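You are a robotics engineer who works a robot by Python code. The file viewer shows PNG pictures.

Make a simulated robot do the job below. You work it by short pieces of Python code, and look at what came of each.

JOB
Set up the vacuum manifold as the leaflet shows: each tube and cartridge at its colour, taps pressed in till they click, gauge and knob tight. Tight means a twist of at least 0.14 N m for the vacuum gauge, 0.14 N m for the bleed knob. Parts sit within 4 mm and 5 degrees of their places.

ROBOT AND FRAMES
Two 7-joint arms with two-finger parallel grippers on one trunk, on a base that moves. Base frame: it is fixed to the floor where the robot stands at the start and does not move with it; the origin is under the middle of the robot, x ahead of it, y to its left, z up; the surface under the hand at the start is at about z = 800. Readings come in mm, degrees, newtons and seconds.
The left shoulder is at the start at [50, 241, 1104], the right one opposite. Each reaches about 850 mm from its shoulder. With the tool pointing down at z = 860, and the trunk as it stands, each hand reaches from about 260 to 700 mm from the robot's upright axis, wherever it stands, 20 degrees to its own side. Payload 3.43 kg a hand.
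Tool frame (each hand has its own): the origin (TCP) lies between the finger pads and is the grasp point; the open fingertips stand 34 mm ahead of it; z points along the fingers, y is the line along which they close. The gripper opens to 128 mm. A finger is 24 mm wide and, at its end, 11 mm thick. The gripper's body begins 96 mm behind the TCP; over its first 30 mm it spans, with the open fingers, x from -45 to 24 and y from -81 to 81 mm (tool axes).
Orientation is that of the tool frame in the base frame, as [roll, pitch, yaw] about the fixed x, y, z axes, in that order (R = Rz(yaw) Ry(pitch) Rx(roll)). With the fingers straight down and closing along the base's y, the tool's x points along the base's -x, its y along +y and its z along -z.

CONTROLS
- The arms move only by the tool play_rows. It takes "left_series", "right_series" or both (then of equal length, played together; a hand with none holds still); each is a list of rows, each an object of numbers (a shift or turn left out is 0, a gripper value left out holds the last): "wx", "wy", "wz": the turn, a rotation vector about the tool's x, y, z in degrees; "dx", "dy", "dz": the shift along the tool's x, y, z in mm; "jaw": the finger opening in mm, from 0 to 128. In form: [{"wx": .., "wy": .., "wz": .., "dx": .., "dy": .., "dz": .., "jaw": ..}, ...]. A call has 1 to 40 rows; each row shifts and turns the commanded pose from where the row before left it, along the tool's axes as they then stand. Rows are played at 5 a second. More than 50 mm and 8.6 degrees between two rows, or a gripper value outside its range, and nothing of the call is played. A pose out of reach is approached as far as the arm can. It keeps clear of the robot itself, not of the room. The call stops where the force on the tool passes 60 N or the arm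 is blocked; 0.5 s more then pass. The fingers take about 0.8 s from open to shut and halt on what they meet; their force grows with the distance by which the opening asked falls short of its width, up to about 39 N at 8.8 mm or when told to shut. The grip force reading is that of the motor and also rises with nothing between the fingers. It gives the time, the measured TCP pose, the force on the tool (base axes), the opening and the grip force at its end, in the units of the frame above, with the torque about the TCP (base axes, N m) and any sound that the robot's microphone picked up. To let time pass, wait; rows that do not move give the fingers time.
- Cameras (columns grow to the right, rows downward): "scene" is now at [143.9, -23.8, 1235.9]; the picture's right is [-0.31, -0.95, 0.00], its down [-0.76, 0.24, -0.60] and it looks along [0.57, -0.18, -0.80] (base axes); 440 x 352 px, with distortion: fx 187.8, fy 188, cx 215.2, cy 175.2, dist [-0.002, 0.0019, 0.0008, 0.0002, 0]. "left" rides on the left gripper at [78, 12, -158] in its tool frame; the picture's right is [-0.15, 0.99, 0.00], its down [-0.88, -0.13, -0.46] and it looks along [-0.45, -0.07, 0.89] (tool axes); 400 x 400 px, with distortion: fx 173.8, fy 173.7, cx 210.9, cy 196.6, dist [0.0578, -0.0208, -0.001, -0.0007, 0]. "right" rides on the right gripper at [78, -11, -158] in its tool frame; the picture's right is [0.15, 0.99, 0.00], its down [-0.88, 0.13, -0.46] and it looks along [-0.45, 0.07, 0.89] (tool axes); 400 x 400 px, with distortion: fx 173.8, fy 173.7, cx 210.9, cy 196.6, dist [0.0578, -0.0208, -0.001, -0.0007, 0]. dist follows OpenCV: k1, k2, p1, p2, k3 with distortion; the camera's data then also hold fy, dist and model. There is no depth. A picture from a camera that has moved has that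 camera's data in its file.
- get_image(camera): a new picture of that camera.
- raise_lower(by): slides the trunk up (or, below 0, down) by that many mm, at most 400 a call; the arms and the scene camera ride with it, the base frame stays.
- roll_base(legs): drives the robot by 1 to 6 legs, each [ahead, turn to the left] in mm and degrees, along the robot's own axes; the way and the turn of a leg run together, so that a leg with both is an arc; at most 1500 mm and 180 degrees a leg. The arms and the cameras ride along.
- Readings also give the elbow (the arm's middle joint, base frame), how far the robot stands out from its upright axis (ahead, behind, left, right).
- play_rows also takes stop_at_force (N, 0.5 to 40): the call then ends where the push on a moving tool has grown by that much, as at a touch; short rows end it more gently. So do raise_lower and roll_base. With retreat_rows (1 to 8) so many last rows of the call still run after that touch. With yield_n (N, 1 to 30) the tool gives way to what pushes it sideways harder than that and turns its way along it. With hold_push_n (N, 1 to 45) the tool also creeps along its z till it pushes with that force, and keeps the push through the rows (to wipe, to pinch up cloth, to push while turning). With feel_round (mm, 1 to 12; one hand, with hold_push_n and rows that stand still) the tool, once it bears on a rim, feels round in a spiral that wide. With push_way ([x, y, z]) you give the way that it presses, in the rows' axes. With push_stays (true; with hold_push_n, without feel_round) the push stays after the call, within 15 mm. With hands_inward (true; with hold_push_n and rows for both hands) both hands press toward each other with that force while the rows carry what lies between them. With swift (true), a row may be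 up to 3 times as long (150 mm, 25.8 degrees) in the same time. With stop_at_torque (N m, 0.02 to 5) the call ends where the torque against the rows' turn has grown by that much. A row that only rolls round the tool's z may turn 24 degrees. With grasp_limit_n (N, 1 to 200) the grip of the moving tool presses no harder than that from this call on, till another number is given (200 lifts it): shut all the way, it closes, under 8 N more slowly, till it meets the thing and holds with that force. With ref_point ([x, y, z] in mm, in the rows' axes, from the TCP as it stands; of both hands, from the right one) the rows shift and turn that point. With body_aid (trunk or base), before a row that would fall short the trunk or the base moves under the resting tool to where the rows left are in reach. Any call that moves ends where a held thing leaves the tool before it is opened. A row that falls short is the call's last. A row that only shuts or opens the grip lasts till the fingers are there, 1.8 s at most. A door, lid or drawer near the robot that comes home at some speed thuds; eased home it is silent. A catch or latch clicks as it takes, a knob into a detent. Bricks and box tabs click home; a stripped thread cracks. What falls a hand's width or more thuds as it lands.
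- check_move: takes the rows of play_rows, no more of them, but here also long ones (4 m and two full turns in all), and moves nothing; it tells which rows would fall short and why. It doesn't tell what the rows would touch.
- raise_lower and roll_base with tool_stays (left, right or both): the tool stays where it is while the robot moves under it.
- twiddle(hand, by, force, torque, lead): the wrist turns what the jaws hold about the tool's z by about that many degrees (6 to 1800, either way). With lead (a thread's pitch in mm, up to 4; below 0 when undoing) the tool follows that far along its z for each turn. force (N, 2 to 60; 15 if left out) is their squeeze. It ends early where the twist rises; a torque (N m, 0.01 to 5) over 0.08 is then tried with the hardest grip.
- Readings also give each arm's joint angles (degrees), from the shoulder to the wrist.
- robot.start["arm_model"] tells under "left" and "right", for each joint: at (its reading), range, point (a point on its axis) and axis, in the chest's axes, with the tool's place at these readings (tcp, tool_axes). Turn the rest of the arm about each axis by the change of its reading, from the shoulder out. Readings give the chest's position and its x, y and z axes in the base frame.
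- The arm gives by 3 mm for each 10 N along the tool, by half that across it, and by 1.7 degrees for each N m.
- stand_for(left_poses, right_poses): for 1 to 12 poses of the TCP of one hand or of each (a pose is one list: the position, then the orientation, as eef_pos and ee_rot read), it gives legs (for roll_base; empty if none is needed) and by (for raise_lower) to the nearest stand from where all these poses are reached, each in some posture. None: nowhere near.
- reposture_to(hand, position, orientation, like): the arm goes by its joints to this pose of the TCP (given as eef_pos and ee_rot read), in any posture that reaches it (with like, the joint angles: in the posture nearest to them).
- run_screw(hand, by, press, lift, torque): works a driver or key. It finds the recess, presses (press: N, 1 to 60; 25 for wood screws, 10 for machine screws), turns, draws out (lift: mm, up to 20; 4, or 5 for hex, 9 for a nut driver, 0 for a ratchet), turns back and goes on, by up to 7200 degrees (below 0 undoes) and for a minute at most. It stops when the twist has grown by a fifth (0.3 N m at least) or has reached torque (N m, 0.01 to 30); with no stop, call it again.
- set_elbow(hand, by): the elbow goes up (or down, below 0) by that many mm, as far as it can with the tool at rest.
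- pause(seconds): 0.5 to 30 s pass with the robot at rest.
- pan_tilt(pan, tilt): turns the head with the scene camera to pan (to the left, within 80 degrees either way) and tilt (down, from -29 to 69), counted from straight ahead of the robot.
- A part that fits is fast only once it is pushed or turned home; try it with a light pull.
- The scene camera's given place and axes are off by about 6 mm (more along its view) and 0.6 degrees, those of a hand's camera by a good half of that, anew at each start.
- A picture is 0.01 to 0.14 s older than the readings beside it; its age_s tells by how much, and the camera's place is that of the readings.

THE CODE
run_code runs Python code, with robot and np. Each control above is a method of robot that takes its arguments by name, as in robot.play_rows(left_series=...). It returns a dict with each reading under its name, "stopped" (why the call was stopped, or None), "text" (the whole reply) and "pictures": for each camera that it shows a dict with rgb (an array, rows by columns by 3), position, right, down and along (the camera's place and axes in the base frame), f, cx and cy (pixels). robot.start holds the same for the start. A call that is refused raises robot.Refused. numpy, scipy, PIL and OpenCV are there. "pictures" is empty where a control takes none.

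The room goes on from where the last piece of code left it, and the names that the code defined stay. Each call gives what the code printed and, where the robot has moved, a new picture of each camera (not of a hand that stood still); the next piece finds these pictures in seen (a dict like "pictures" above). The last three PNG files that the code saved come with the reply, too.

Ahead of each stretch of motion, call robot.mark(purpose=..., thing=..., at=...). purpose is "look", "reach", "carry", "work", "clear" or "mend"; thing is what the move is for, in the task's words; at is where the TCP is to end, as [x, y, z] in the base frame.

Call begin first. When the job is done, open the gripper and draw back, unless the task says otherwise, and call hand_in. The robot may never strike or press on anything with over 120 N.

Request:
begin()

```text
The code runs in /workdir/runs/start0.
time: 0.0
left_eef_pos: [435.9, 66.2, 1155.6]
left_ee_rot: [179.9, -0.1, 180.0]
left_force: [0.7, -0.1, 0.3]
left_moment: [-0.02, 0.0, -0.01]
left_width: 127.9
left_gripper_force: 0.2
left_joint angles: [119.4, 15.4, -78.3, 73.7, -65.9, 115.2, -113.3]
left_elbow: [315.9, 306.5, 1255.2]
right_eef_pos: [415.6, -292.5, 1056.4]
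right_ee_rot: [-180.0, 0.1, 180.0]
right_force: [-0.4, -0.2, -1.1]
right_moment: [-0.02, 0.02, 0.01]
right_width: 128.4
right_gripper_force: 0.0
right_joint angles: [-25.5, 134.7, 38.5, 102.0, 129.4, -85.9, 35.3]
right_elbow: [159.4, -455.7, 1304.0]
trunk travel left (down, up): [-275.0, 126.0]
robot x, y, heading: [2.5, 2.0, -0.1]
stands out: [481.0, 280.0, 372.0, 528.0]
chest position: [0.3, -0.4, 1103.7]
chest axes: [[1.0, 0.0, 0.0], [0.0, 1.0, 0.0], [0.0, 0.0, 1.0]]
head pan, tilt: [-17.8, 53.0]
at 0 s; pictures: scene, right, left
```

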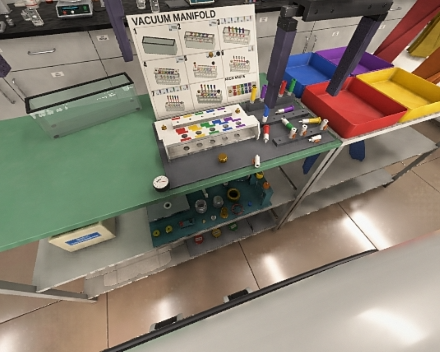

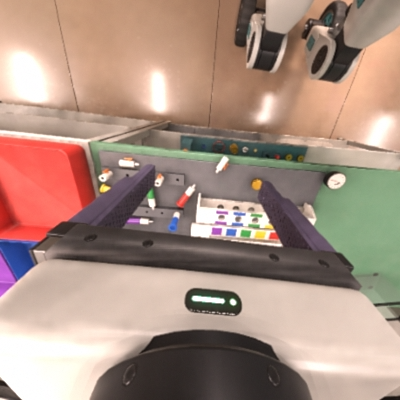

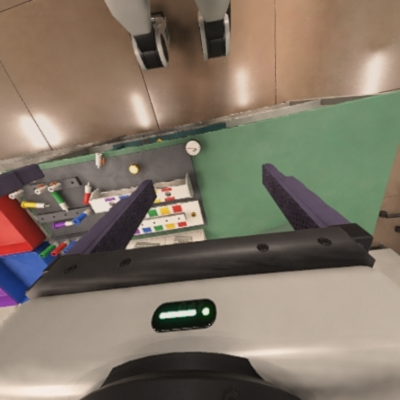

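```python
import numpy as np, cv2, os
from PIL import Image
print(robot.start.keys())
P=robot.start['pictures']
for k,v in P.items():
    print(k,{a:(b if a!='rgb' else b.shape) for a,b in v.items()})
print(robot.start['arm_model'])
def up(rgb,box,s,name):
    x0,y0,x1,y1=box
    im=Image.fromarray(rgb).crop(box).resize((int((x1-x0)*s),int((y1-y0)*s)),Image.LANCZOS); im.save(name)
up(P['scene']['rgb'],(110,0,280,130),7,'a.png')
up(P['scene']['rgb'],(140,70,350,210),6,'b.png')
print(os.listdir('.'))
```

```text
dict_keys(['stopped', 'text', 'time', 'left_eef_pos', 'left_ee_rot', 'left_force', 'left_moment', 'left_width', 'left_gripper_force', 'left_joint angles', 'left_elbow', 'right_eef_pos', 'right_ee_rot', 'right_force', 'right_moment', 'right_width', 'right_gripper_force', 'right_joint angles', 'right_elbow', 'trunk travel left (down, up)', 'robot x, y, heading', 'stands out', 'chest position', 'chest axes', 'head pan, tilt', 'pictures', 'arm_model'])
scene {'position': array([ 143.9,  -23.8, 1235.9]), 'right': array([-0.3064, -0.9519,  0.    ]), 'down': array([-0.7605,  0.2448, -0.6015]), 'along': array([ 0.5726, -0.1843, -0.7989]), 'f': 187.8, 'cx': 215.2, 'cy': 175.2, 'fy': 188.0, 'dist': array([-0.002 ,  0.0019,  0.0008,  0.0002,  0.    ]), 'model': 'radial', 'age_s': 0.022, 'rgb': (352, 440, 3)}
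right {'position': array([ 339.2, -304.6, 1214.9]), 'right': array([-1.461e-01,  9.893e-01, -5.000e-04]), 'down': array([0.8801, 0.1301, 0.4567]), 'along': array([ 0.4519,  0.0662, -0.8896]), 'f': 173.8, 'cx': 210.9, 'cy': 196.6, 'fy': 173.7, 'dist': array([ 0.0578, -0.0208, -0.001 , -0.0007,  0.    ]), 'model': 'radial', 'age_s': 0.048, 'rgb': (400, 400, 3)}
left {'position': array([ 356.9,   76.4, 1314.8]), 'right': array([ 1.484e-01,  9.889e-01, -3.000e-04]), 'down': array([ 0.8795, -0.1318,  0.4572]), 'along': array([ 0.4521, -0.0681, -0.8893]), 'f': 173.8, 'cx': 210.9, 'cy': 196.6, 'fy': 173.7, 'dist': array([ 0.0578, -0.0208, -0.001 , -0.0007,  0.    ]), 'model': 'radial', 'age_s': 0.038, 'rgb': (400, 400, 3)}
{'left': {'at': [119.43, 15.38, -78.3, 73.67, -65.94, 115.16, -113.27], 'range': [[-66.0, 170.0], [-23.0, 147.0], [-147.0, 147.0], [2.0, 144.0], [-164.0, 164.0], [-115.0, 115.0], [-172.0, 172.0]], 'point': [[50.0, 176.8, 0.0], [50.0, 241.2, 0.0], [128.1, 265.8, 44.1], [312.9, 304.5, 152.9], [362.6, 235.1, 201.1], [435.5, 65.4, 287.9], [435.5, 65.4, 232.9]], 'axis': [[0.0, -1.0, 0.0], [-0.4913, 0.0, 0.871], [-0.8398, -0.2652, -0.4737], [0.528, -0.1956, -0.8264], [-0.3575, 0.8315, -0.4252], [0.9187, 0.395, 0.0], [0.0, 0.0, 1.0]], 'slides': [False, False, False, False, False, False, False], 'tcp': [435.5, 65.4, 51.9], 'tool_axes': [[-1.0, 0.0, 0.0], [0.0, 1.0, 0.0], [0.0, 0.0, -1.0]]}, 'right': {'at': [-25.5, 134.7, 38.47, 101.96, 129.44, -85.92, 35.27], 'range': [[-66.0, 170.0], [-23.0, 147.0], [-147.0, 147.0], [2.0, 144.0], [-164.0, 164.0], [-115.0, 115.0], [-172.0, 172.0]], 'point': [[50.0, -176.7, 0.0], [50.0, -241.1, 0.0], [78.2, -307.3, 59.0], [161.8, -452.7, 198.1], [249.7, -409.6, 203.9], [415.9, -292.2, 189.5], [415.9, -292.2, 134.5]], 'axis': [[0.0, -1.0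, 0.0], [-0.9026, 0.0, 0.4305], [0.3028, -0.7108, 0.6349], [-0.322, 0.5507, 0.7701], [0.8147, 0.5755, -0.0708], [0.577, -0.8168, 0.0005], [0.0006, -0.0002, -1.0]], 'slides': [False, False, False, False, False, False, False], 'tcp': [416.0, -292.2, -46.5], 'tool_axes': [[-1.0, 0.0007, -0.0006], [0.0007, 1.0, -0.0002], [0.0006, -0.0002, -1.0]]}}
['now.json', '.link', '.new', 'a.png', '.mark', '.shown', 'printed.txt', 'pics', 'b.png']
at 0 s; pictures: a.png, b.png
```

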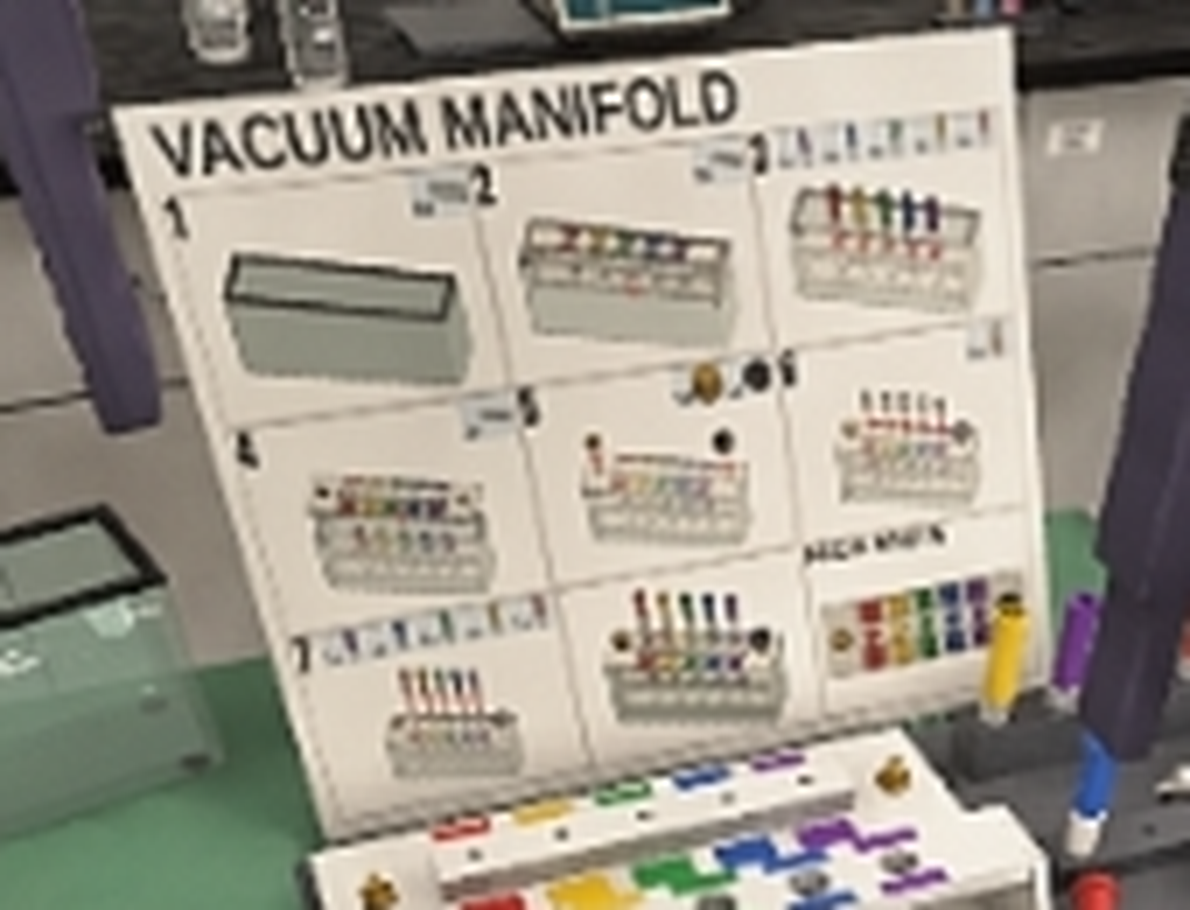

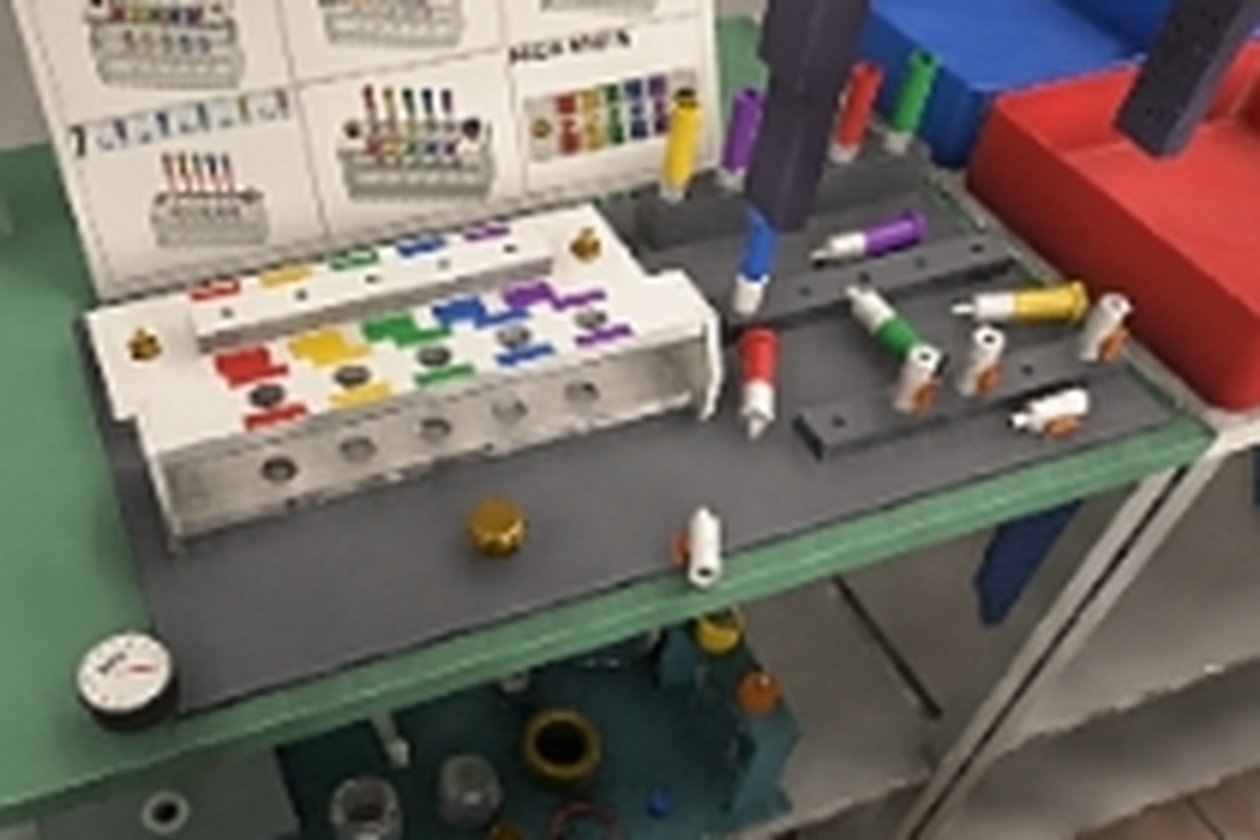

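```python
src='''
import numpy as np, cv2
from PIL import Image, ImageDraw
from scipy.spatial.transform import Rotation as Rot
def K(c): return np.array([[c['f'],0,c['cx']],[0,c.get('fy',c['f']),c['cy']],[0,0,1.]])
def Rc(c):
    M=np.array([c['right'],c['down'],c['along']],float); u,s,vt=np.linalg.svd(M); return u@vt
def proj(c,X):
    X=np.atleast_2d(np.array(X,float)); Y=(X-c['position'])@Rc(c).T
    p,_=cv2.projectPoints(Y.reshape(-1,1,3),np.zeros(3),np.zeros(3),K(c),np.array(c['dist'],float))
    return p.reshape(-1,2)
def ray(c,uv):
    p=cv2.undistortPointsIter(np.array(uv,float).reshape(-1,1,2),K(c),np.array(c['dist'],float),None,None,(3,50,1e-9)).reshape(-1,2)
    d=np.c_[p,np.ones(len(p))]@Rc(c); return d/np.linalg.norm(d,axis=1)[:,None]
def onz(c,uv,z):
    d=ray(c,uv); t=(z-c['position'][2])/d[:,2]; r=c['position']+d*t[:,None]; return r[0] if len(r)==1 else r
def tri(obs):
    A=np.zeros((3,3));b=np.zeros(3);L=[]
    for c,uv in obs:
        d=ray(c,uv)[0];M=np.eye(3)-np.outer(d,d);A+=M;b+=M@c['position'];L.append((M,c['position']))
    X=np.linalg.solve(A,b); return X,[float(np.round(np.linalg.norm(M@(X-p)),1)) for M,p in L]
def zoom(c,box,s,name,grid=10,pts=None,lines=None,gain=1.0):
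    rgb=c['rgb'] if isinstance(c,dict) else c
    x0,y0,x1,y1=box
    rgb=np.clip(rgb.astype(float)*gain,0,255).astype(np.uint8)
    im=Image.fromarray(rgb).crop(box).resize((int((x1-x0)*s),int((y1-y0)*s)),Image.BICUBIC); d=ImageDraw.Draw(im)
    f=lambda u,v:((u+.5-x0)*s,(v+.5-y0)*s)
    if grid:
        for u in range((x0//grid+1)*grid,x1,grid):
            X=f(u,0)[0]; d.line([X,0,X,8],fill=(255,0,255)); d.text((X+2,8),str(u),fill=(255,0,255))
        for v in range((y0//grid+1)*grid,y1,grid):
            Y=f(0,v)[1]; d.line([0,Y,8,Y],fill=(255,0,255)); d.text((10,Y-4),str(v),fill=(255,0,255))
        for u in range((x0//grid+1)*grid,x1,grid):
            for v in range((y0//grid+1)*grid,y1,grid):
                X,Y=f(u,v); d.ellipse([X-1,Y-1,X+1,Y+1],fill=(255,0,255))
    if pts is not None:
        for u,v in pts:
            X,Y=f(u,v); d.line([X-5,Y,X+5,Y],fill=(0,255,255)); d.line([X,Y-5,X,Y+5],fill=(0,255,255))
    if lines is not None:
        for L in lines: d.line([f(u,v) for u,v in L],fill=(0,255,255))
    im.save(name); return im
def avg(cam,n=6):
    cs=[robot.get_image(camera=cam)['pictures'][cam] for i in range(n)]
    c=dict(cs[-1]); c['rgb']=np.mean([x['rgb'].astype(float) for x in cs],0).round().astype(np.uint8); return c
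'''
open('h.py','w').write(src); exec(src)
np.set_printoptions(precision=1,suppress=True,linewidth=160)
S0=avg('scene');R0=avg('right');L0=avg('left')
zoom(R0,(80,130,360,260),5,'a.png'); zoom(L0,(0,120,230,270),6,'b.png'); zoom(S0,(10,50,190,200),7,'c.png')
print(robot.get_image(camera='scene')['text'])
```

```text
taken
at 0 s; pictures: a.png, b.png, c.png
```

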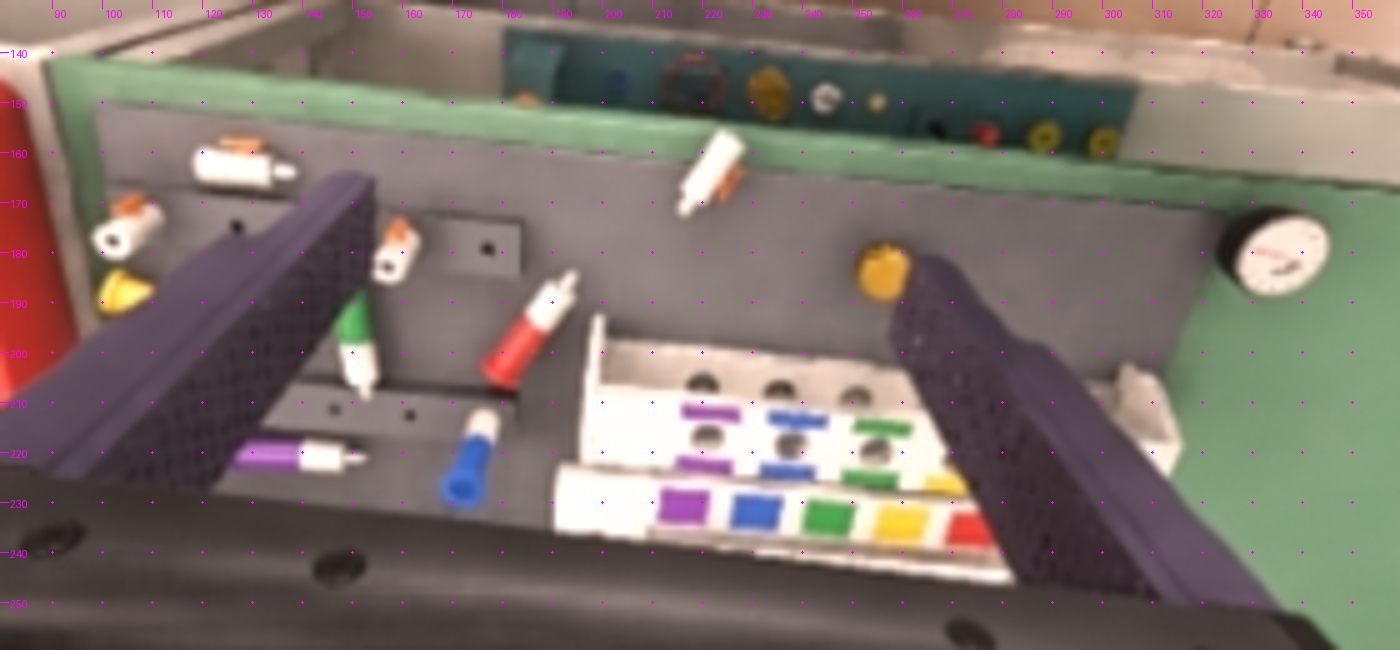

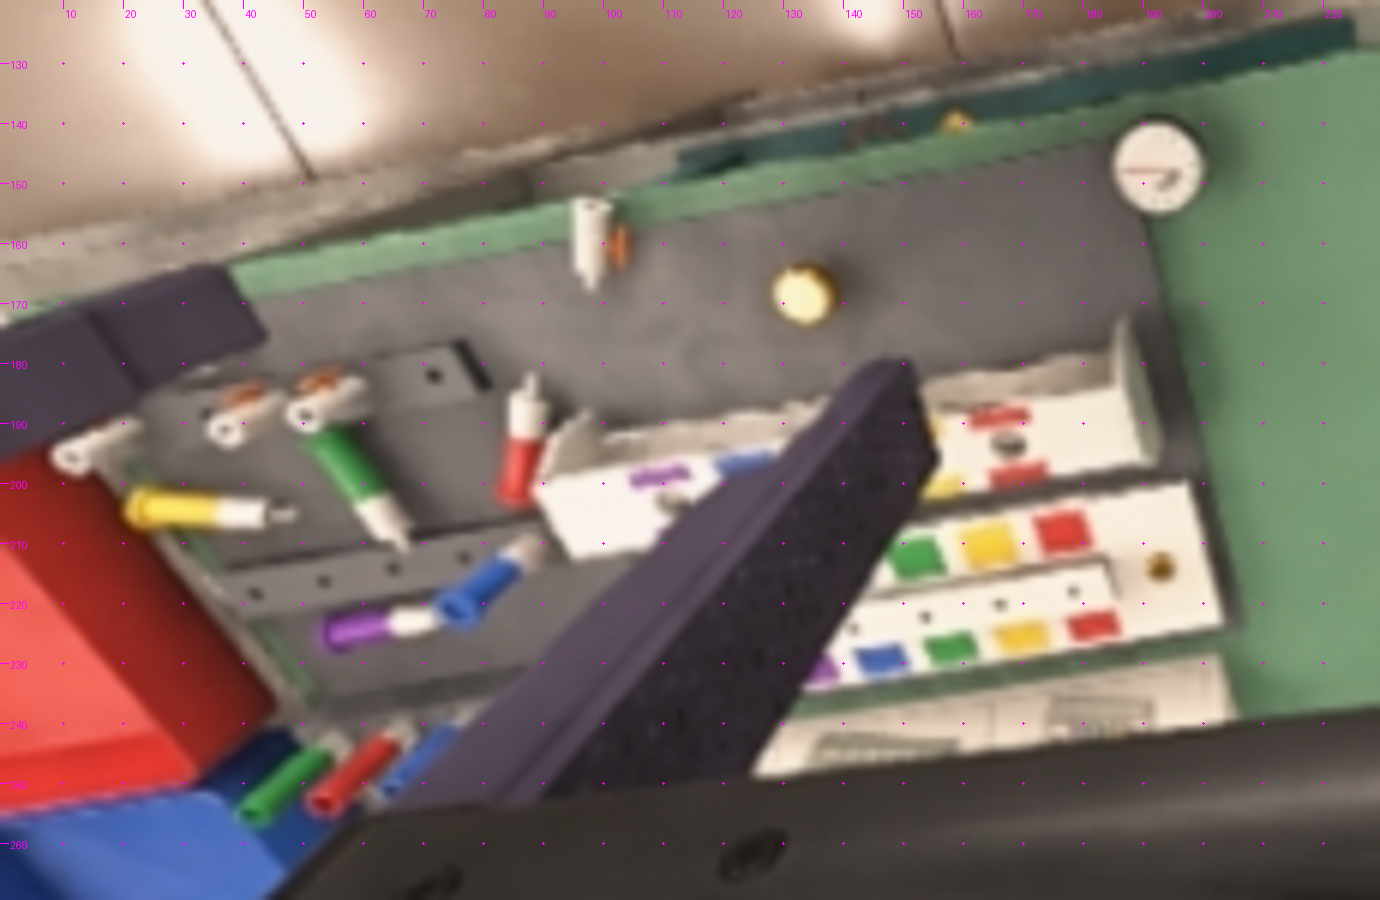

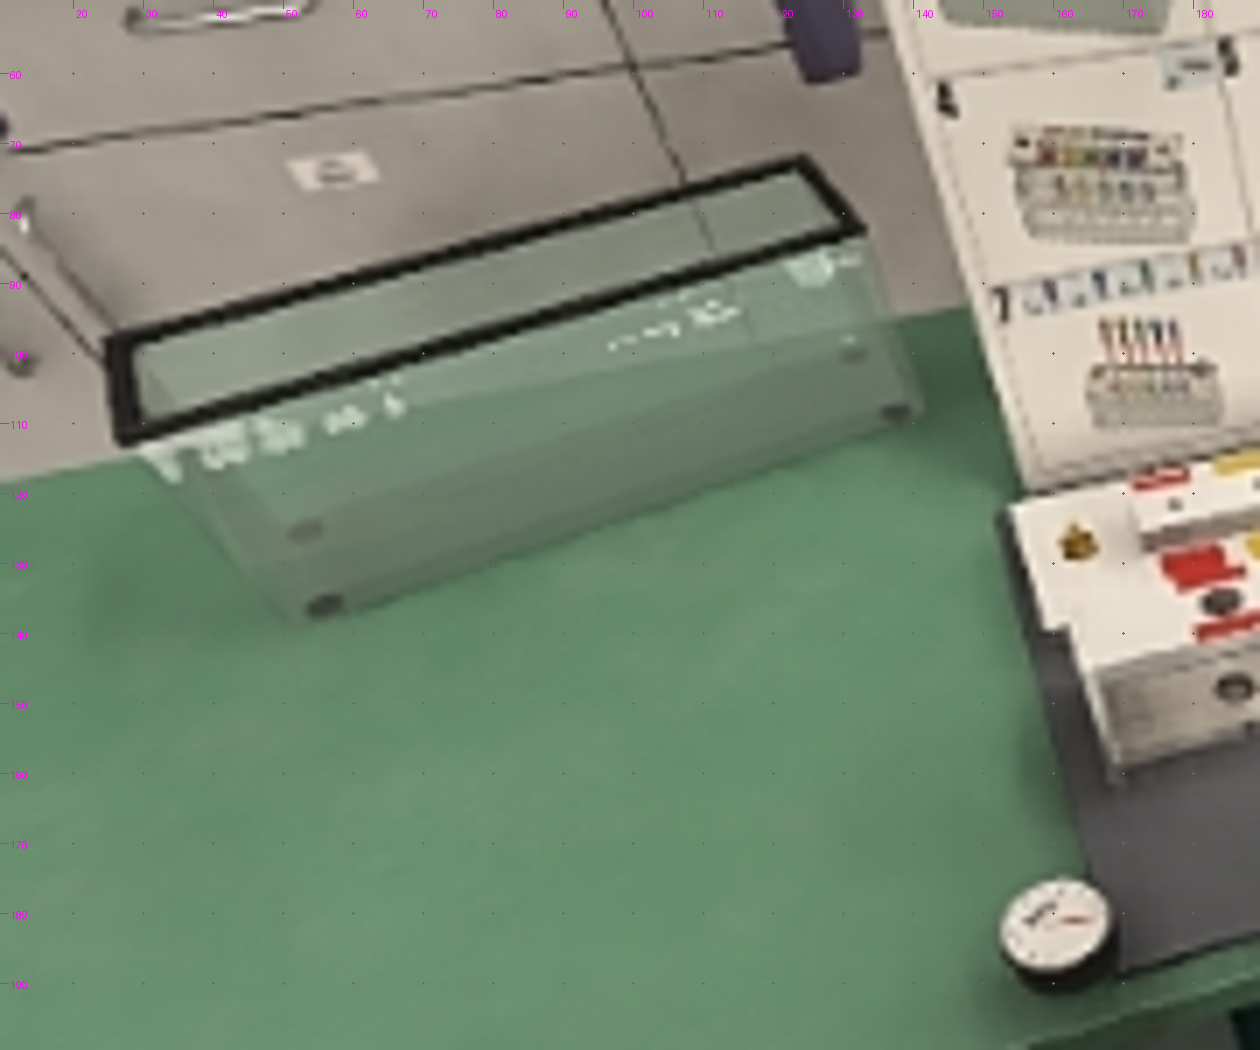

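```python
zoom(S0,(140,90,270,200),10,'a.png'); zoom(S0,(235,70,345,180),11,'b.png'); zoom(S0,(120,0,265,125),9,'c.png',grid=0)
pts={'gauge':[(S0,(160.3,181.5)),(R0,(335.5,180.3)),(L0,(192.3,147))],
'knob':[(S0,(222.3,157)),(R0,(256,184)),(L0,(133.2,169))],
'rack purple hole':[(S0,(238,122.5)),(R0,(221,217)),(L0,(111.5,203))],
'rack red hole':[(S0,(184,135.3)),(L0,(167.5,193.5))],
'lid port L':[(S0,(163.5,127)),(L0,(192.7,214))],
'tap holder hole':[(S0,(279.3,139.7)),(R0,(177,179.2)),(L0,(71.7,182))],
'tap1 top':[(S0,(293.5,129)),(R0,(157,182.8)),(L0,(50.3,188.7))],
'tap3 top':[(S0,(325.3,120.3)),(R0,(102,177.7)),(L0,(11.3,195.7))],
'blue cart':[(R0,(172,227)),(L0,(75.5,221))],
}
for k,v in pts.items(): print(k,*tri(v))
for uv in [(55.7,136),(137.3,108.3),(53,125.5),(131.5,100.2)]: print(onz(S0,uv,800))
for z in (880,900,920): print(z,onz(S0,[(26.5,113),(133,82.5),(124,71.5),(24.5,98)],z))
```

```text
gauge [451.7  15.9 828.2] [12.8, 7.8, 7.1]
knob [ 488.2 -166.7  826. ] [10.1, 5.9, 5.7]
rack purple hole [ 565.3 -241.6  873. ] [10.0, 6.3, 5.2]
rack red hole [541.2 -65.6 898. ] [2.7, 2.7]
lid port L [632.8 -18.1 868.3] [3.4, 3.4]
tap holder hole [ 500.8 -357.2  829.9] [6.9, 4.6, 4.8]
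tap1 top [ 501.5 -395.1  862.9] [5.8, 4.0, 4.3]
tap3 top [ 503.2 -505.3  869.4] [3.6, 3.2, 3.6]
blue cart [ 596.7 -357.6  886.3] [1.0, 1.0]
[786.7 348.  800. ]
[868.1  68.5 800. ]
[852.6 367.6 800. ]
[934.9  87.6 800. ]
880 [[ 817.   387.2  880. ]
 [ 912.    55.7  880. ]
 [1015.6   85.7  880. ]
 [ 917.   416.9  880. ]]
900 [[779.2 364.1 900. ]
 [868.9  51.3 900. ]
 [966.6  79.6 900. ]
 [873.6 392.1 900. ]]
920 [[741.4 341.  920. ]
 [825.7  46.8 920. ]
 [917.6  73.4 920. ]
 [830.1 367.4 920. ]]
at 0 s; pictures: a.png, b.png, c.png
```

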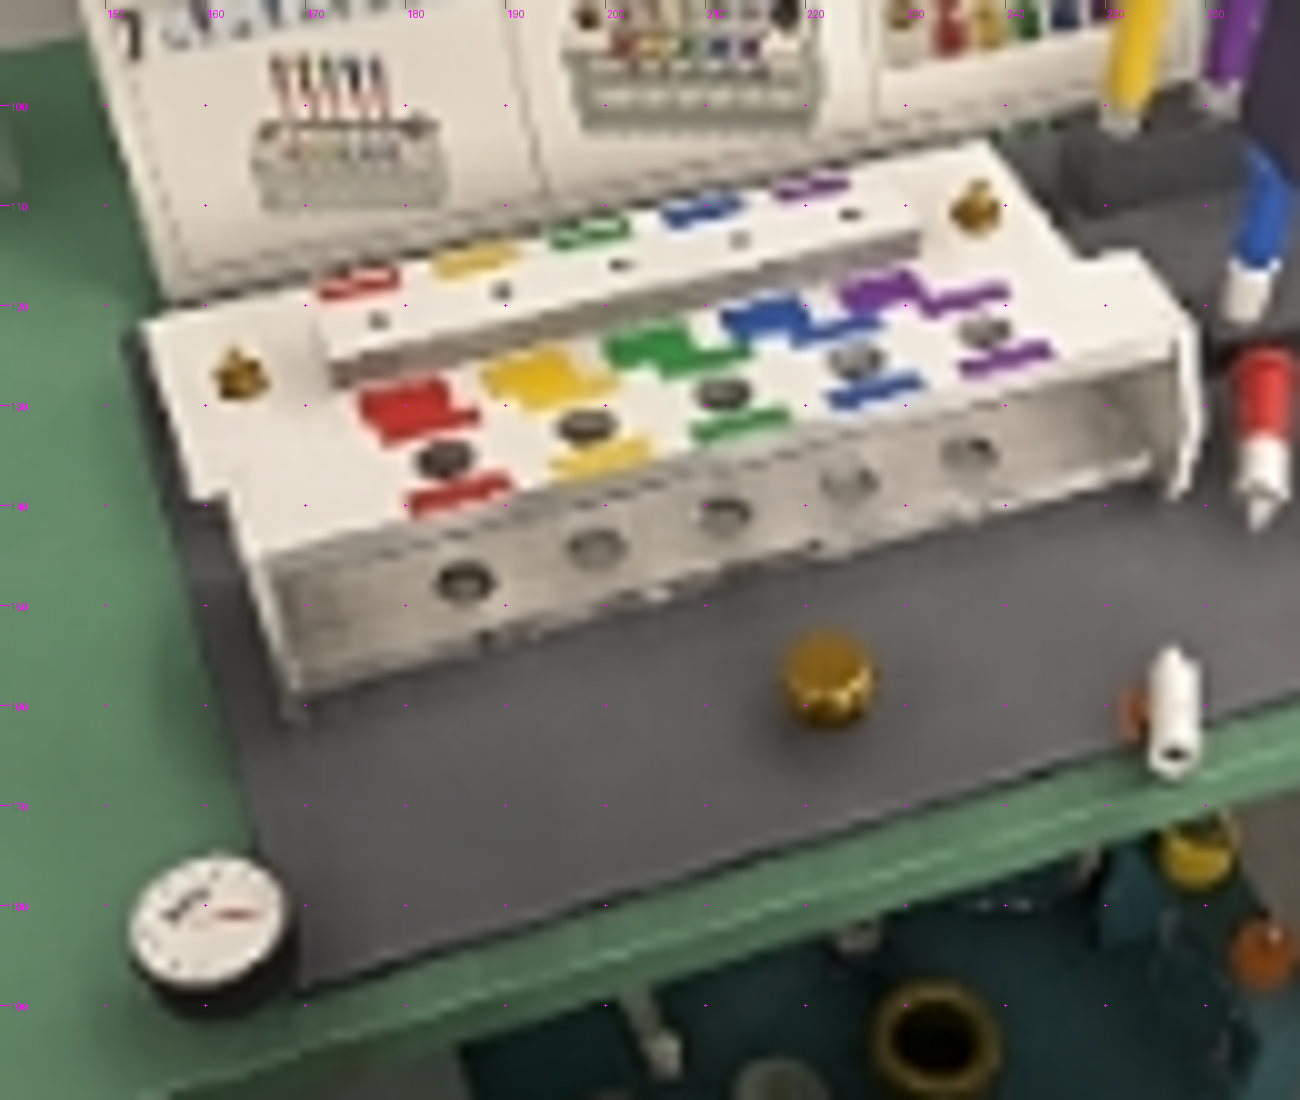

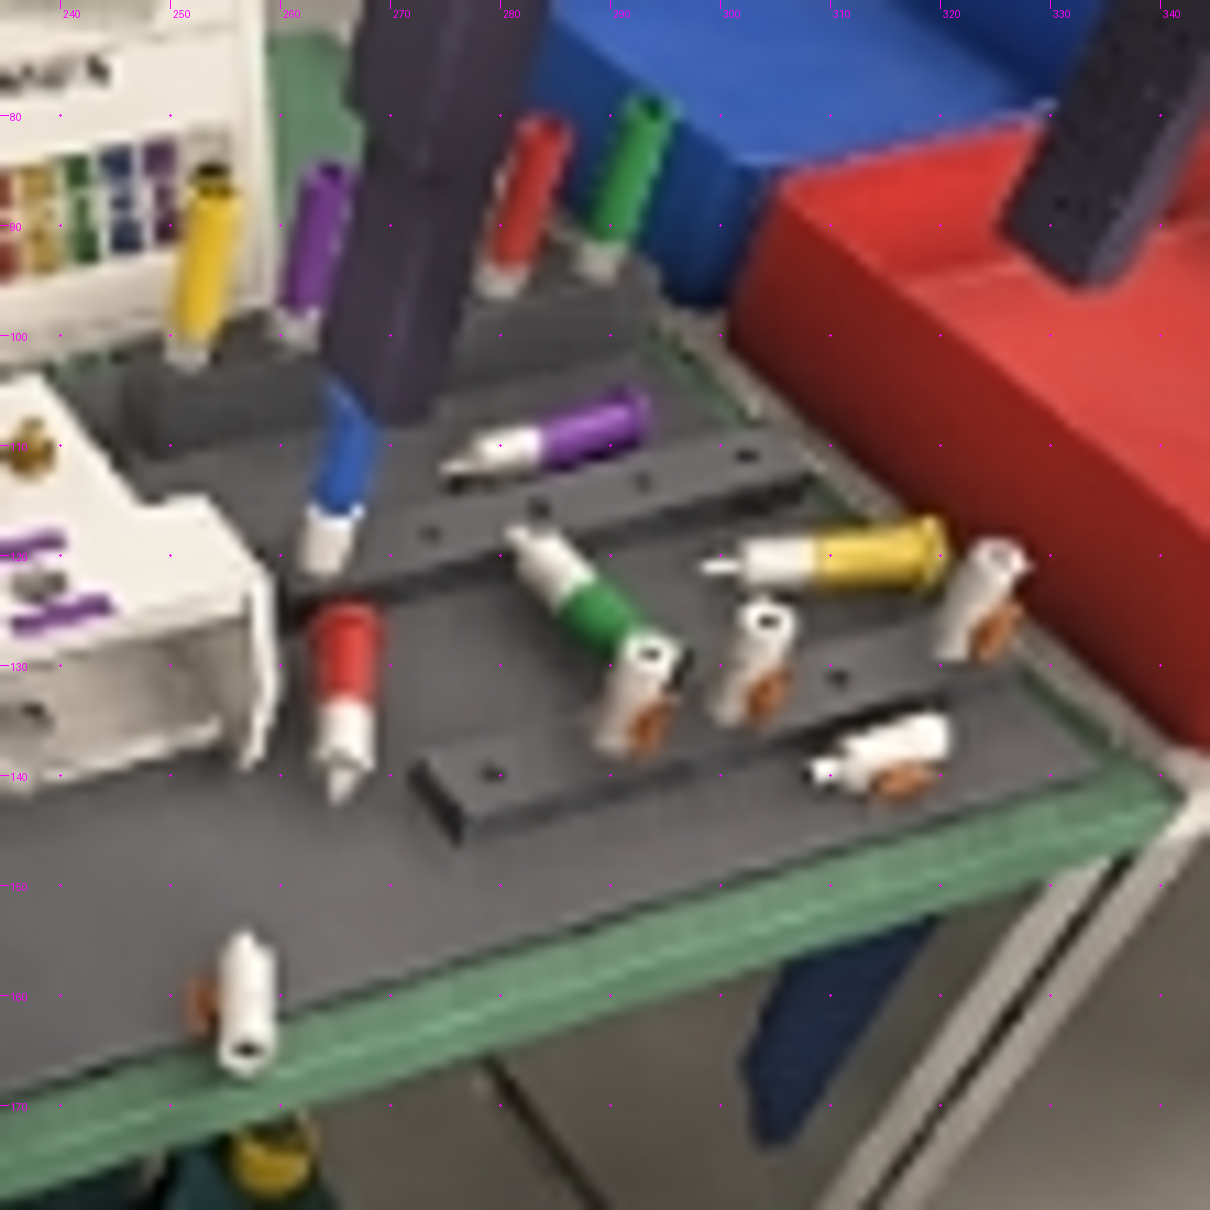

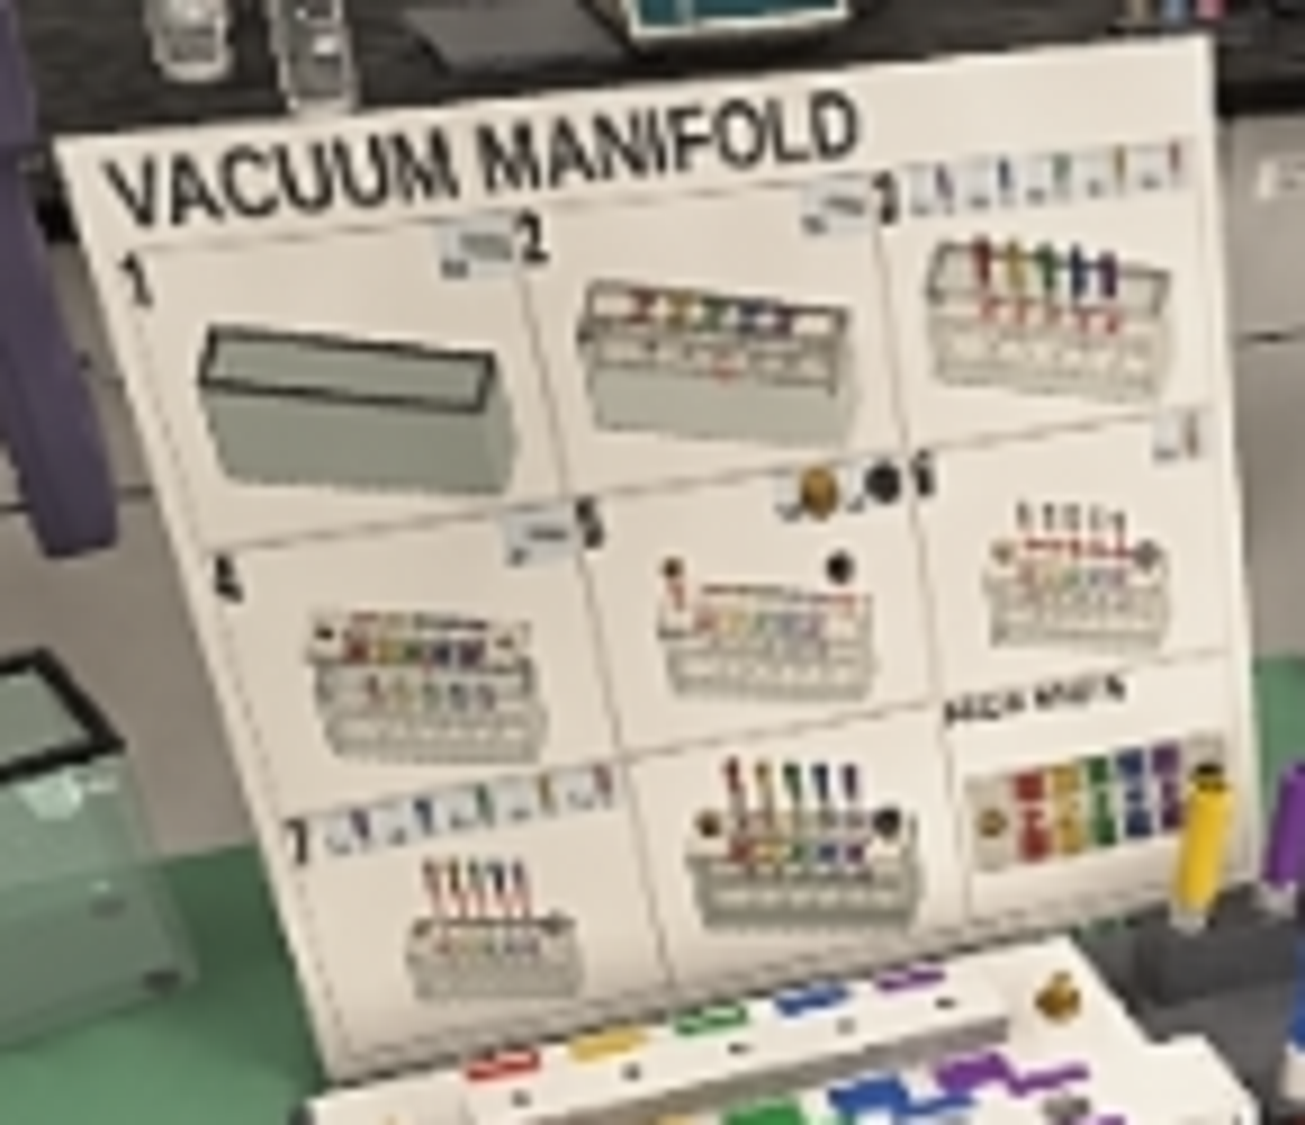

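```python
for z in (800,815):
    print('z',z)
    print('front edge S',onz(S0,[(0,247),(156,199),(338,141.5)],z))
    print('back edge S',onz(S0,[(10,118),(148,93),(260,72.5)],z))
    print('front edge R',onz(R0,[(90,141.5),(220,153),(359,167)],z))
    print('front edge L',onz(L0,[(38,163.5),(110,150.5),(229,127)],z))
    print('mat S',onz(S0,[(169.7,188),(335,139.5),(152,123.5)],z))
    print('mat R',onz(R0,[(98.5,150.5),(325,172)],z))
print('wheels',onz(R0,[(268,70),(330,80)],80),onz(L0,[(150,68),(215,57)],80))
print(tri([(R0,(268,70)),(L0,(150,68))]),tri([(R0,(330,80)),(L0,(215,57))]))
zoom(S0,(0,0,440,352),3,'a.png',grid=20); zoom(R0,(0,0,400,260),3.3,'b.png',grid=20); zoom(L0,(0,0,400,280),3.3,'c.png',grid=20)
```

```text
z 800
front edge S [[ 412.9  399.7  800. ]
 [ 429.3   49.3  800. ]
 [ 465.  -560.8  800. ]]
back edge S [[ 951.5  530.1  800. ]
 [ 970.7   16.6  800. ]
 [ 993.5 -530.1  800. ]]
front edge R [[ 451.7 -563.8  800. ]
 [ 431.9 -269.3  800. ]
 [ 419.1   66.7  800. ]]
front edge L [[ 435.9 -448.3  800. ]
 [ 428.1 -228.1  800. ]
 [ 413.9  117.9  800. ]]
mat S [[ 452.8    8.9  800. ]
 [ 476.2 -557.8  800. ]
 [ 753.3   23.7  800. ]]
mat R [[ 469.5 -548.4  800. ]
 [ 442.    -6.4  800. ]]
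z 815
front edge S [[ 403.6  385.2  815. ]
 [ 419.5   46.8  815. ]
 [ 453.9 -542.3  815. ]]
back edge S [[ 923.7  511.   815. ]
 [ 942.2   15.2  815. ]
 [ 964.3 -512.6  815. ]]
front edge R [[ 447.7 -554.4  815. ]
 [ 428.6 -270.6  815. ]
 [ 416.2   53.3  815. ]]
front edge L [[ 433.6 -433.   815. ]
 [ 426.  -219.2  815. ]
 [ 412.3  116.7  815. ]]
mat S [[ 442.1    7.8  815. ]
 [ 464.8 -539.4  815. ]
 [ 732.3   22.   815. ]]
mat R [[ 464.8 -539.6  815. ]
 [ 438.3  -17.2  815. ]]
wheels [[135.2 -32.8  80. ]
 [133.3 305.7  80. ]] [[ 123.8 -237.4   80. ]
 [ 128.2  133.7   80. ]]
(array([ 205.9, -131.9,  494.7]), [3.8, 3.8]) (array([195. , 117.4, 430.5]), [1.9, 1.9])
at 0 s; pictures: a.png, b.png, c.png
```

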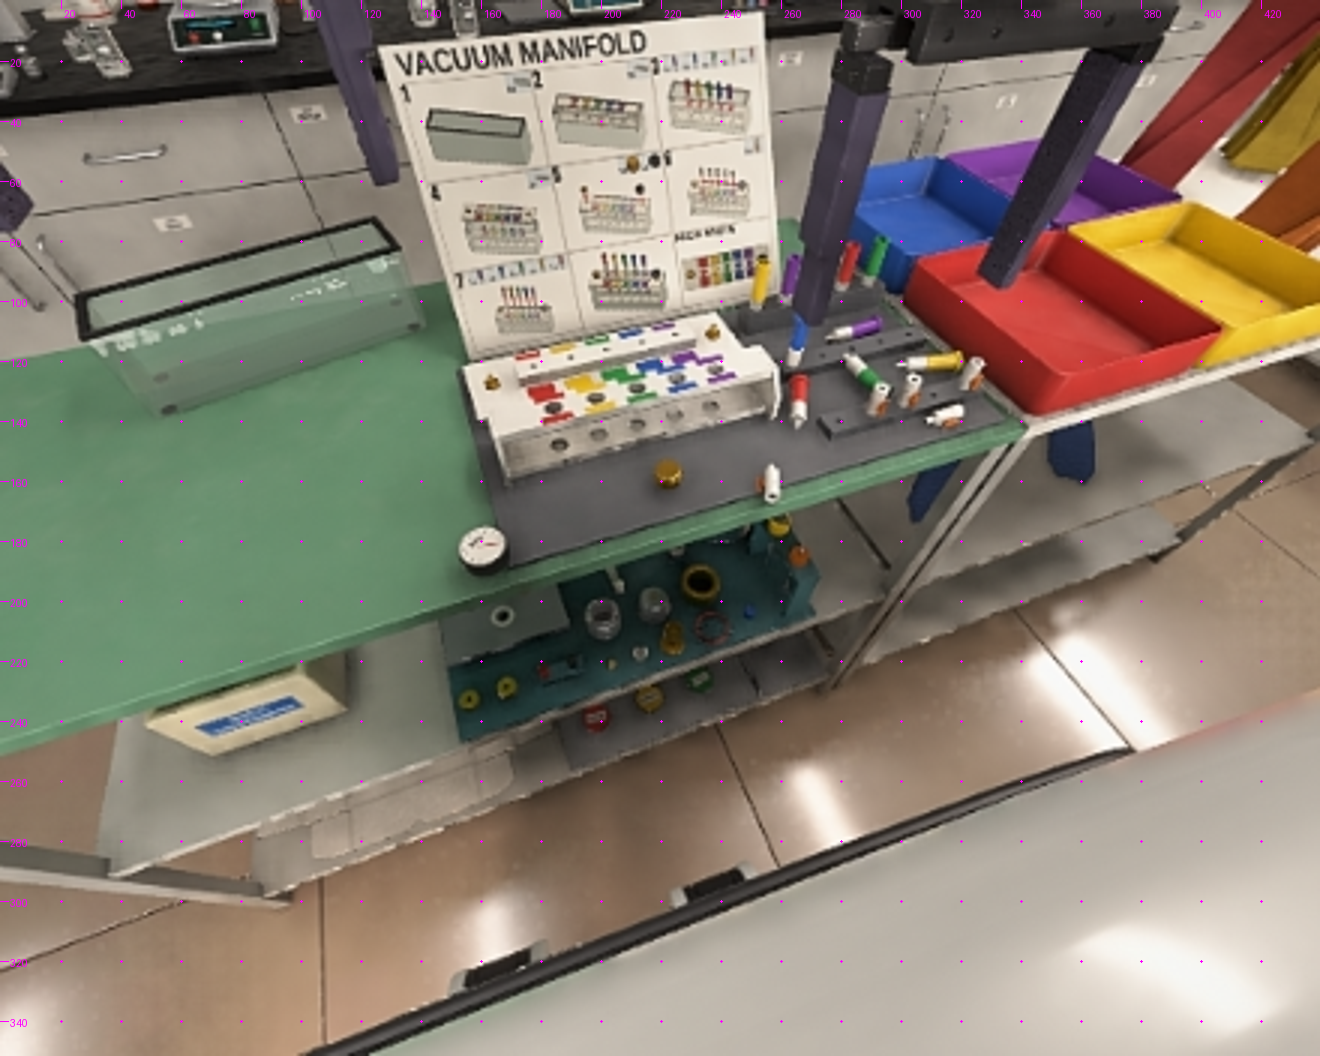

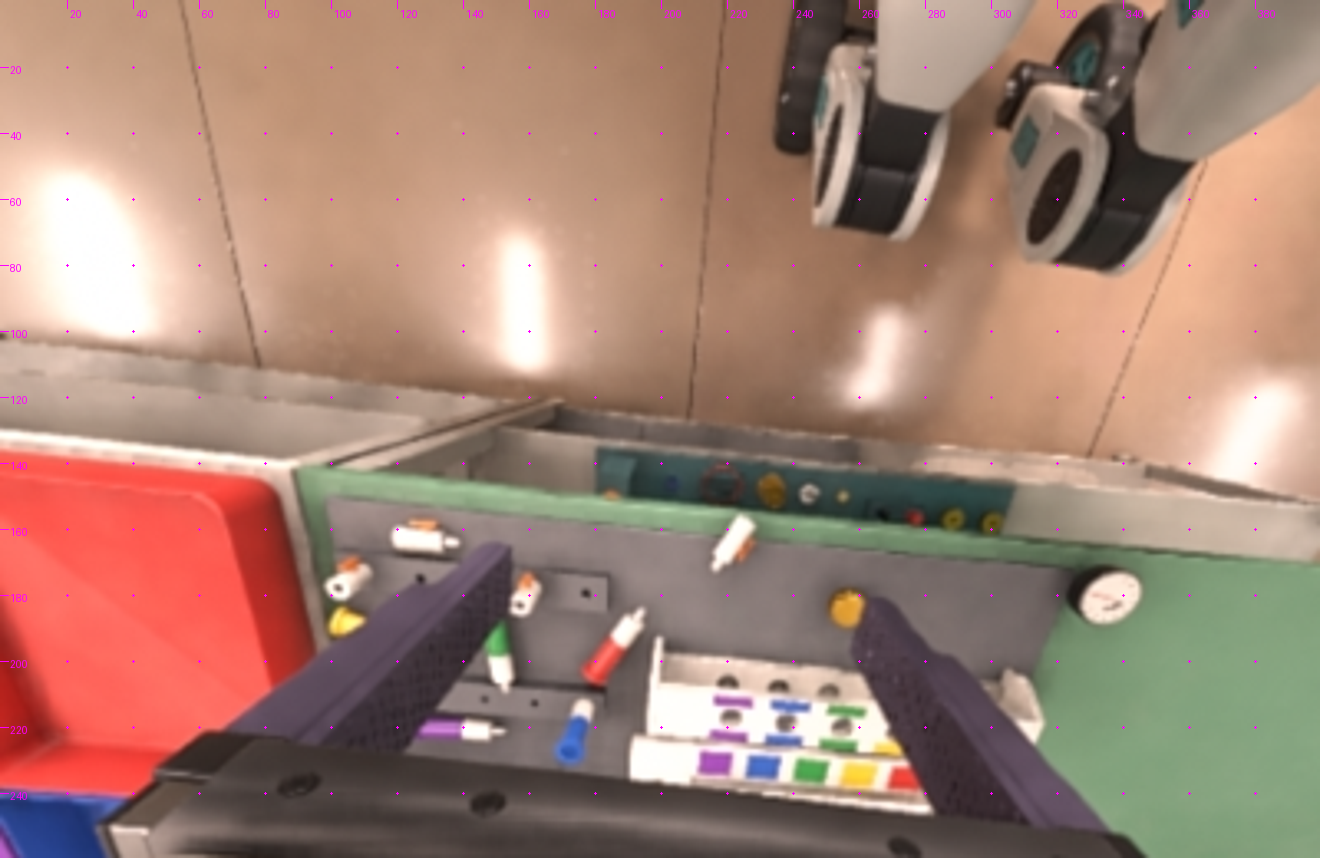

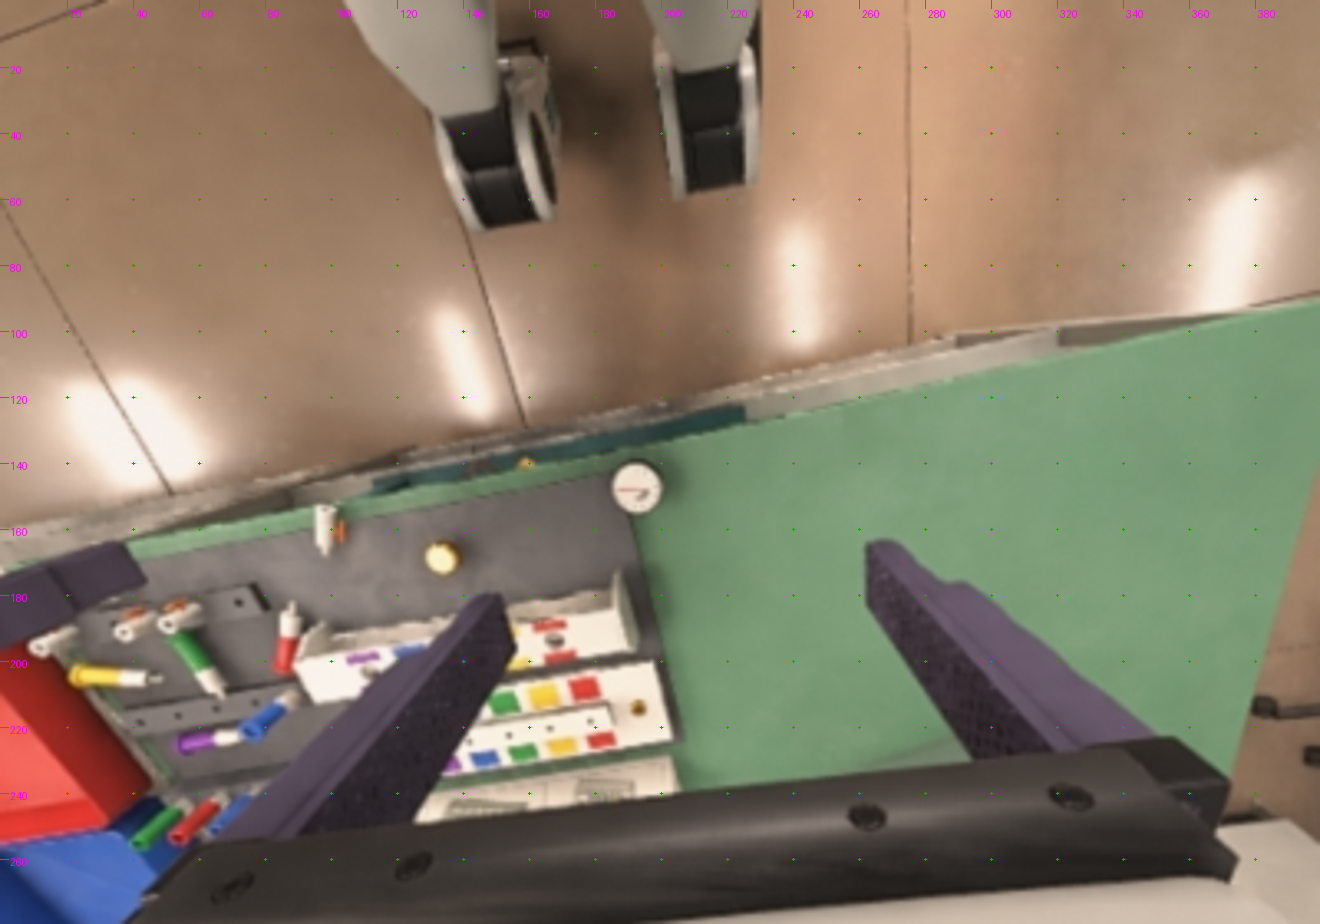

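```python
src2='''
from scipy.optimize import least_squares
AM=robot.start['arm_model']
def fk(side,q,full=False):
    m=AM[side]; R=np.eye(3); t=np.zeros(3); pts=[]
    for a,p,q0,qi in zip(m['axis'],m['point'],m['at'],q):
        a=np.array(a)/np.linalg.norm(a); p=np.array(p); pts.append(R@p+t)
        Ri=Rot.from_rotvec(a*np.radians(qi-q0)).as_matrix(); t=t+R@(p-Ri@p); R=R@Ri
    T=np.array(m['tool_axes']).T
    return (R@np.array(m['tcp'])+t,R@T,pts) if full else (R@np.array(m['tcp'])+t,R@T)
def Rz(a): return Rot.from_euler('z',a,degrees=True).as_matrix()
def toolR(az,tilt=0):
    # az: heading of the hand (camera lies toward -heading); tilt>0 swings the fingers toward the heading
    return Rz(az)@Rot.from_euler('y',-tilt,degrees=True).as_matrix()@np.diag([-1.,1,-1])
def ik(side,p,R,base=(0,0,0),cz=1104,q0=None,n=1,mg=4):
    B=Rz(base[2]); pl=B.T@(np.array(p,float)-[base[0],base[1],cz]); Rl=B.T@R
    rg=np.array(AM[side]['range']); lo,hi=rg[:,0]+mg,rg[:,1]-mg; mid=(lo+hi)/2; out=[]
    rs=np.random.RandomState(0)
    for i in range(n):
        s=np.clip(np.array(q0 if q0 is not None else AM[side]['at'],float),lo+.1,hi-.1) if i==0 else rs.uniform(lo,hi)
        def f(q):
            a,b=fk(side,q); return np.r_[a-pl,Rot.from_matrix(b@Rl.T).as_rotvec()*300,(q-s)*0.003]
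        r=least_squares(f,s,bounds=(lo,hi),max_nfev=60); e=np.linalg.norm(r.fun[:6]); out.append((e,r.x))
    return out if n>1 else out[0]
'''
open('h2.py','w').write(src2); exec(src2)
print(fk('left',AM['left']['at']))
for z in (60,120,180): print('bottom shelf',z,onz(R0,[(170,121),(345,138)],z).ravel(),onz(S0,[(277,229),(97,300)],z).ravel())
print('mid shelf mat corners',tri([(S0,(153,246)),(R0,(307,147))]),tri([(S0,(271,203)),(R0,(180,135.5))]))
print('leaflet',onz(S0,[(156,120),(260,97)],800), 'tubes',tri([(S0,(293.3,79)),(L0,(41.5,254.5))]),tri([(S0,(284,81.3)),(L0,(53.3,253))]))
for base in [(150,-20,-15),(160,-20,-15),(150,-25,-20)]:
  for az in (106,-74):
    print(base,az,[ (round(e,1),q.round()) for e,q in [ik('left',p,toolR(az),base) for p in [(850,220,900),(850,220,990),(545,205,920)]]])
```

```text
(array([435.5,  65.4,  51.9]), array([[-1.,  0.,  0.],
       [ 0.,  1.,  0.],
       [ 0.,  0., -1.]]))
bottom shelf 60 [ 454.2 -537.7   60.   399.6  546.4   60. ] [ 451.9 -541.5   60.   400.5  542.7   60. ]
bottom shelf 120 [ 448.3 -525.6  120.   396.5  502.2  120. ] [ 436.2 -515.1  120.   387.4  513.8  120. ]
bottom shelf 180 [ 442.3 -513.5  180.   393.3  458.   180. ] [ 420.5 -488.7  180.   374.3  484.9  180. ]
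mid shelf mat corners (array([446. , 148.7, 414.7]), [9.7, 9.7]) (array([ 470.8, -414.6,  437.9]), [6.0, 6.0])
leaflet [[ 769.6    7.1  800. ]
 [ 792.7 -432.   800. ]] tubes (array([ 668.8, -467.4,  927.1]), [0.4, 0.4]) (array([ 671. , -435. ,  923.8]), [0.1, 0.1])
(150, -20, -15) 106 [(np.float64(0.0), array([ 96.,  35., -97.,  38., -84.,  91., -57.])), (np.float64(0.0), array([104.,  30., -97.,  27., -84., 101., -62.])), (np.float64(0.0), array([105.,  79., -94., 131., -81.,  96.,  -7.]))]
(150, -20, -15) -74 [(np.float64(182.9), array([ 123.,   43., -143.,   99.,  -98.,   55., -168.])), (np.float64(205.3), array([ 134.,   43., -143.,  102.,  -91.,   61., -168.])), (np.float64(50.5), array([  67.,   68.,  -51.,  137.,  -85.,  111., -168.]))]
(160, -20, -15) 106 [(np.float64(0.0), array([ 96.,  38., -98.,  44., -84.,  91., -54.])), (np.float64(0.0), array([105.,  34., -97.,  36., -84., 100., -57.])), (np.float64(0.0), array([105.,  80., -94., 133., -81.,  96.,  -6.]))]
(160, -20, -15) -74 [(np.float64(178.8), array([ 123.,   44., -143.,  101.,  -98.,   56., -168.])), (np.float64(201.3), array([ 134.,   43., -143.,  103.,  -91.,   62., -168.])), (np.float64(46.0), array([  66.,   69.,  -49.,  138.,  -85.,  111., -168.]))]
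(150, -25, -20) 106 [(np.float64(0.0), array([ 97.,  47., -98.,  49., -85.,  91., -53.])), (np.float64(0.0), array([106.,  43., -97.,  42., -85., 101., -56.])), (np.float64(0.0), array([105.,  89., -93., 135., -81.,  98.,  -8.]))]
(150, -25, -20) -74 [(np.float64(180.9), array([ 125.,   51., -143.,  102.,  -99.,   61., -168.])), (np.float64(202.5), array([ 136.,   51., -143.,  104.,  -92.,   68., -168.])), (np.float64(51.4), array([  55.,   76.,  -38.,  140.,  -83.,  111., -168.]))]
at 0 s; pictures: none, as the robot has not moved
```

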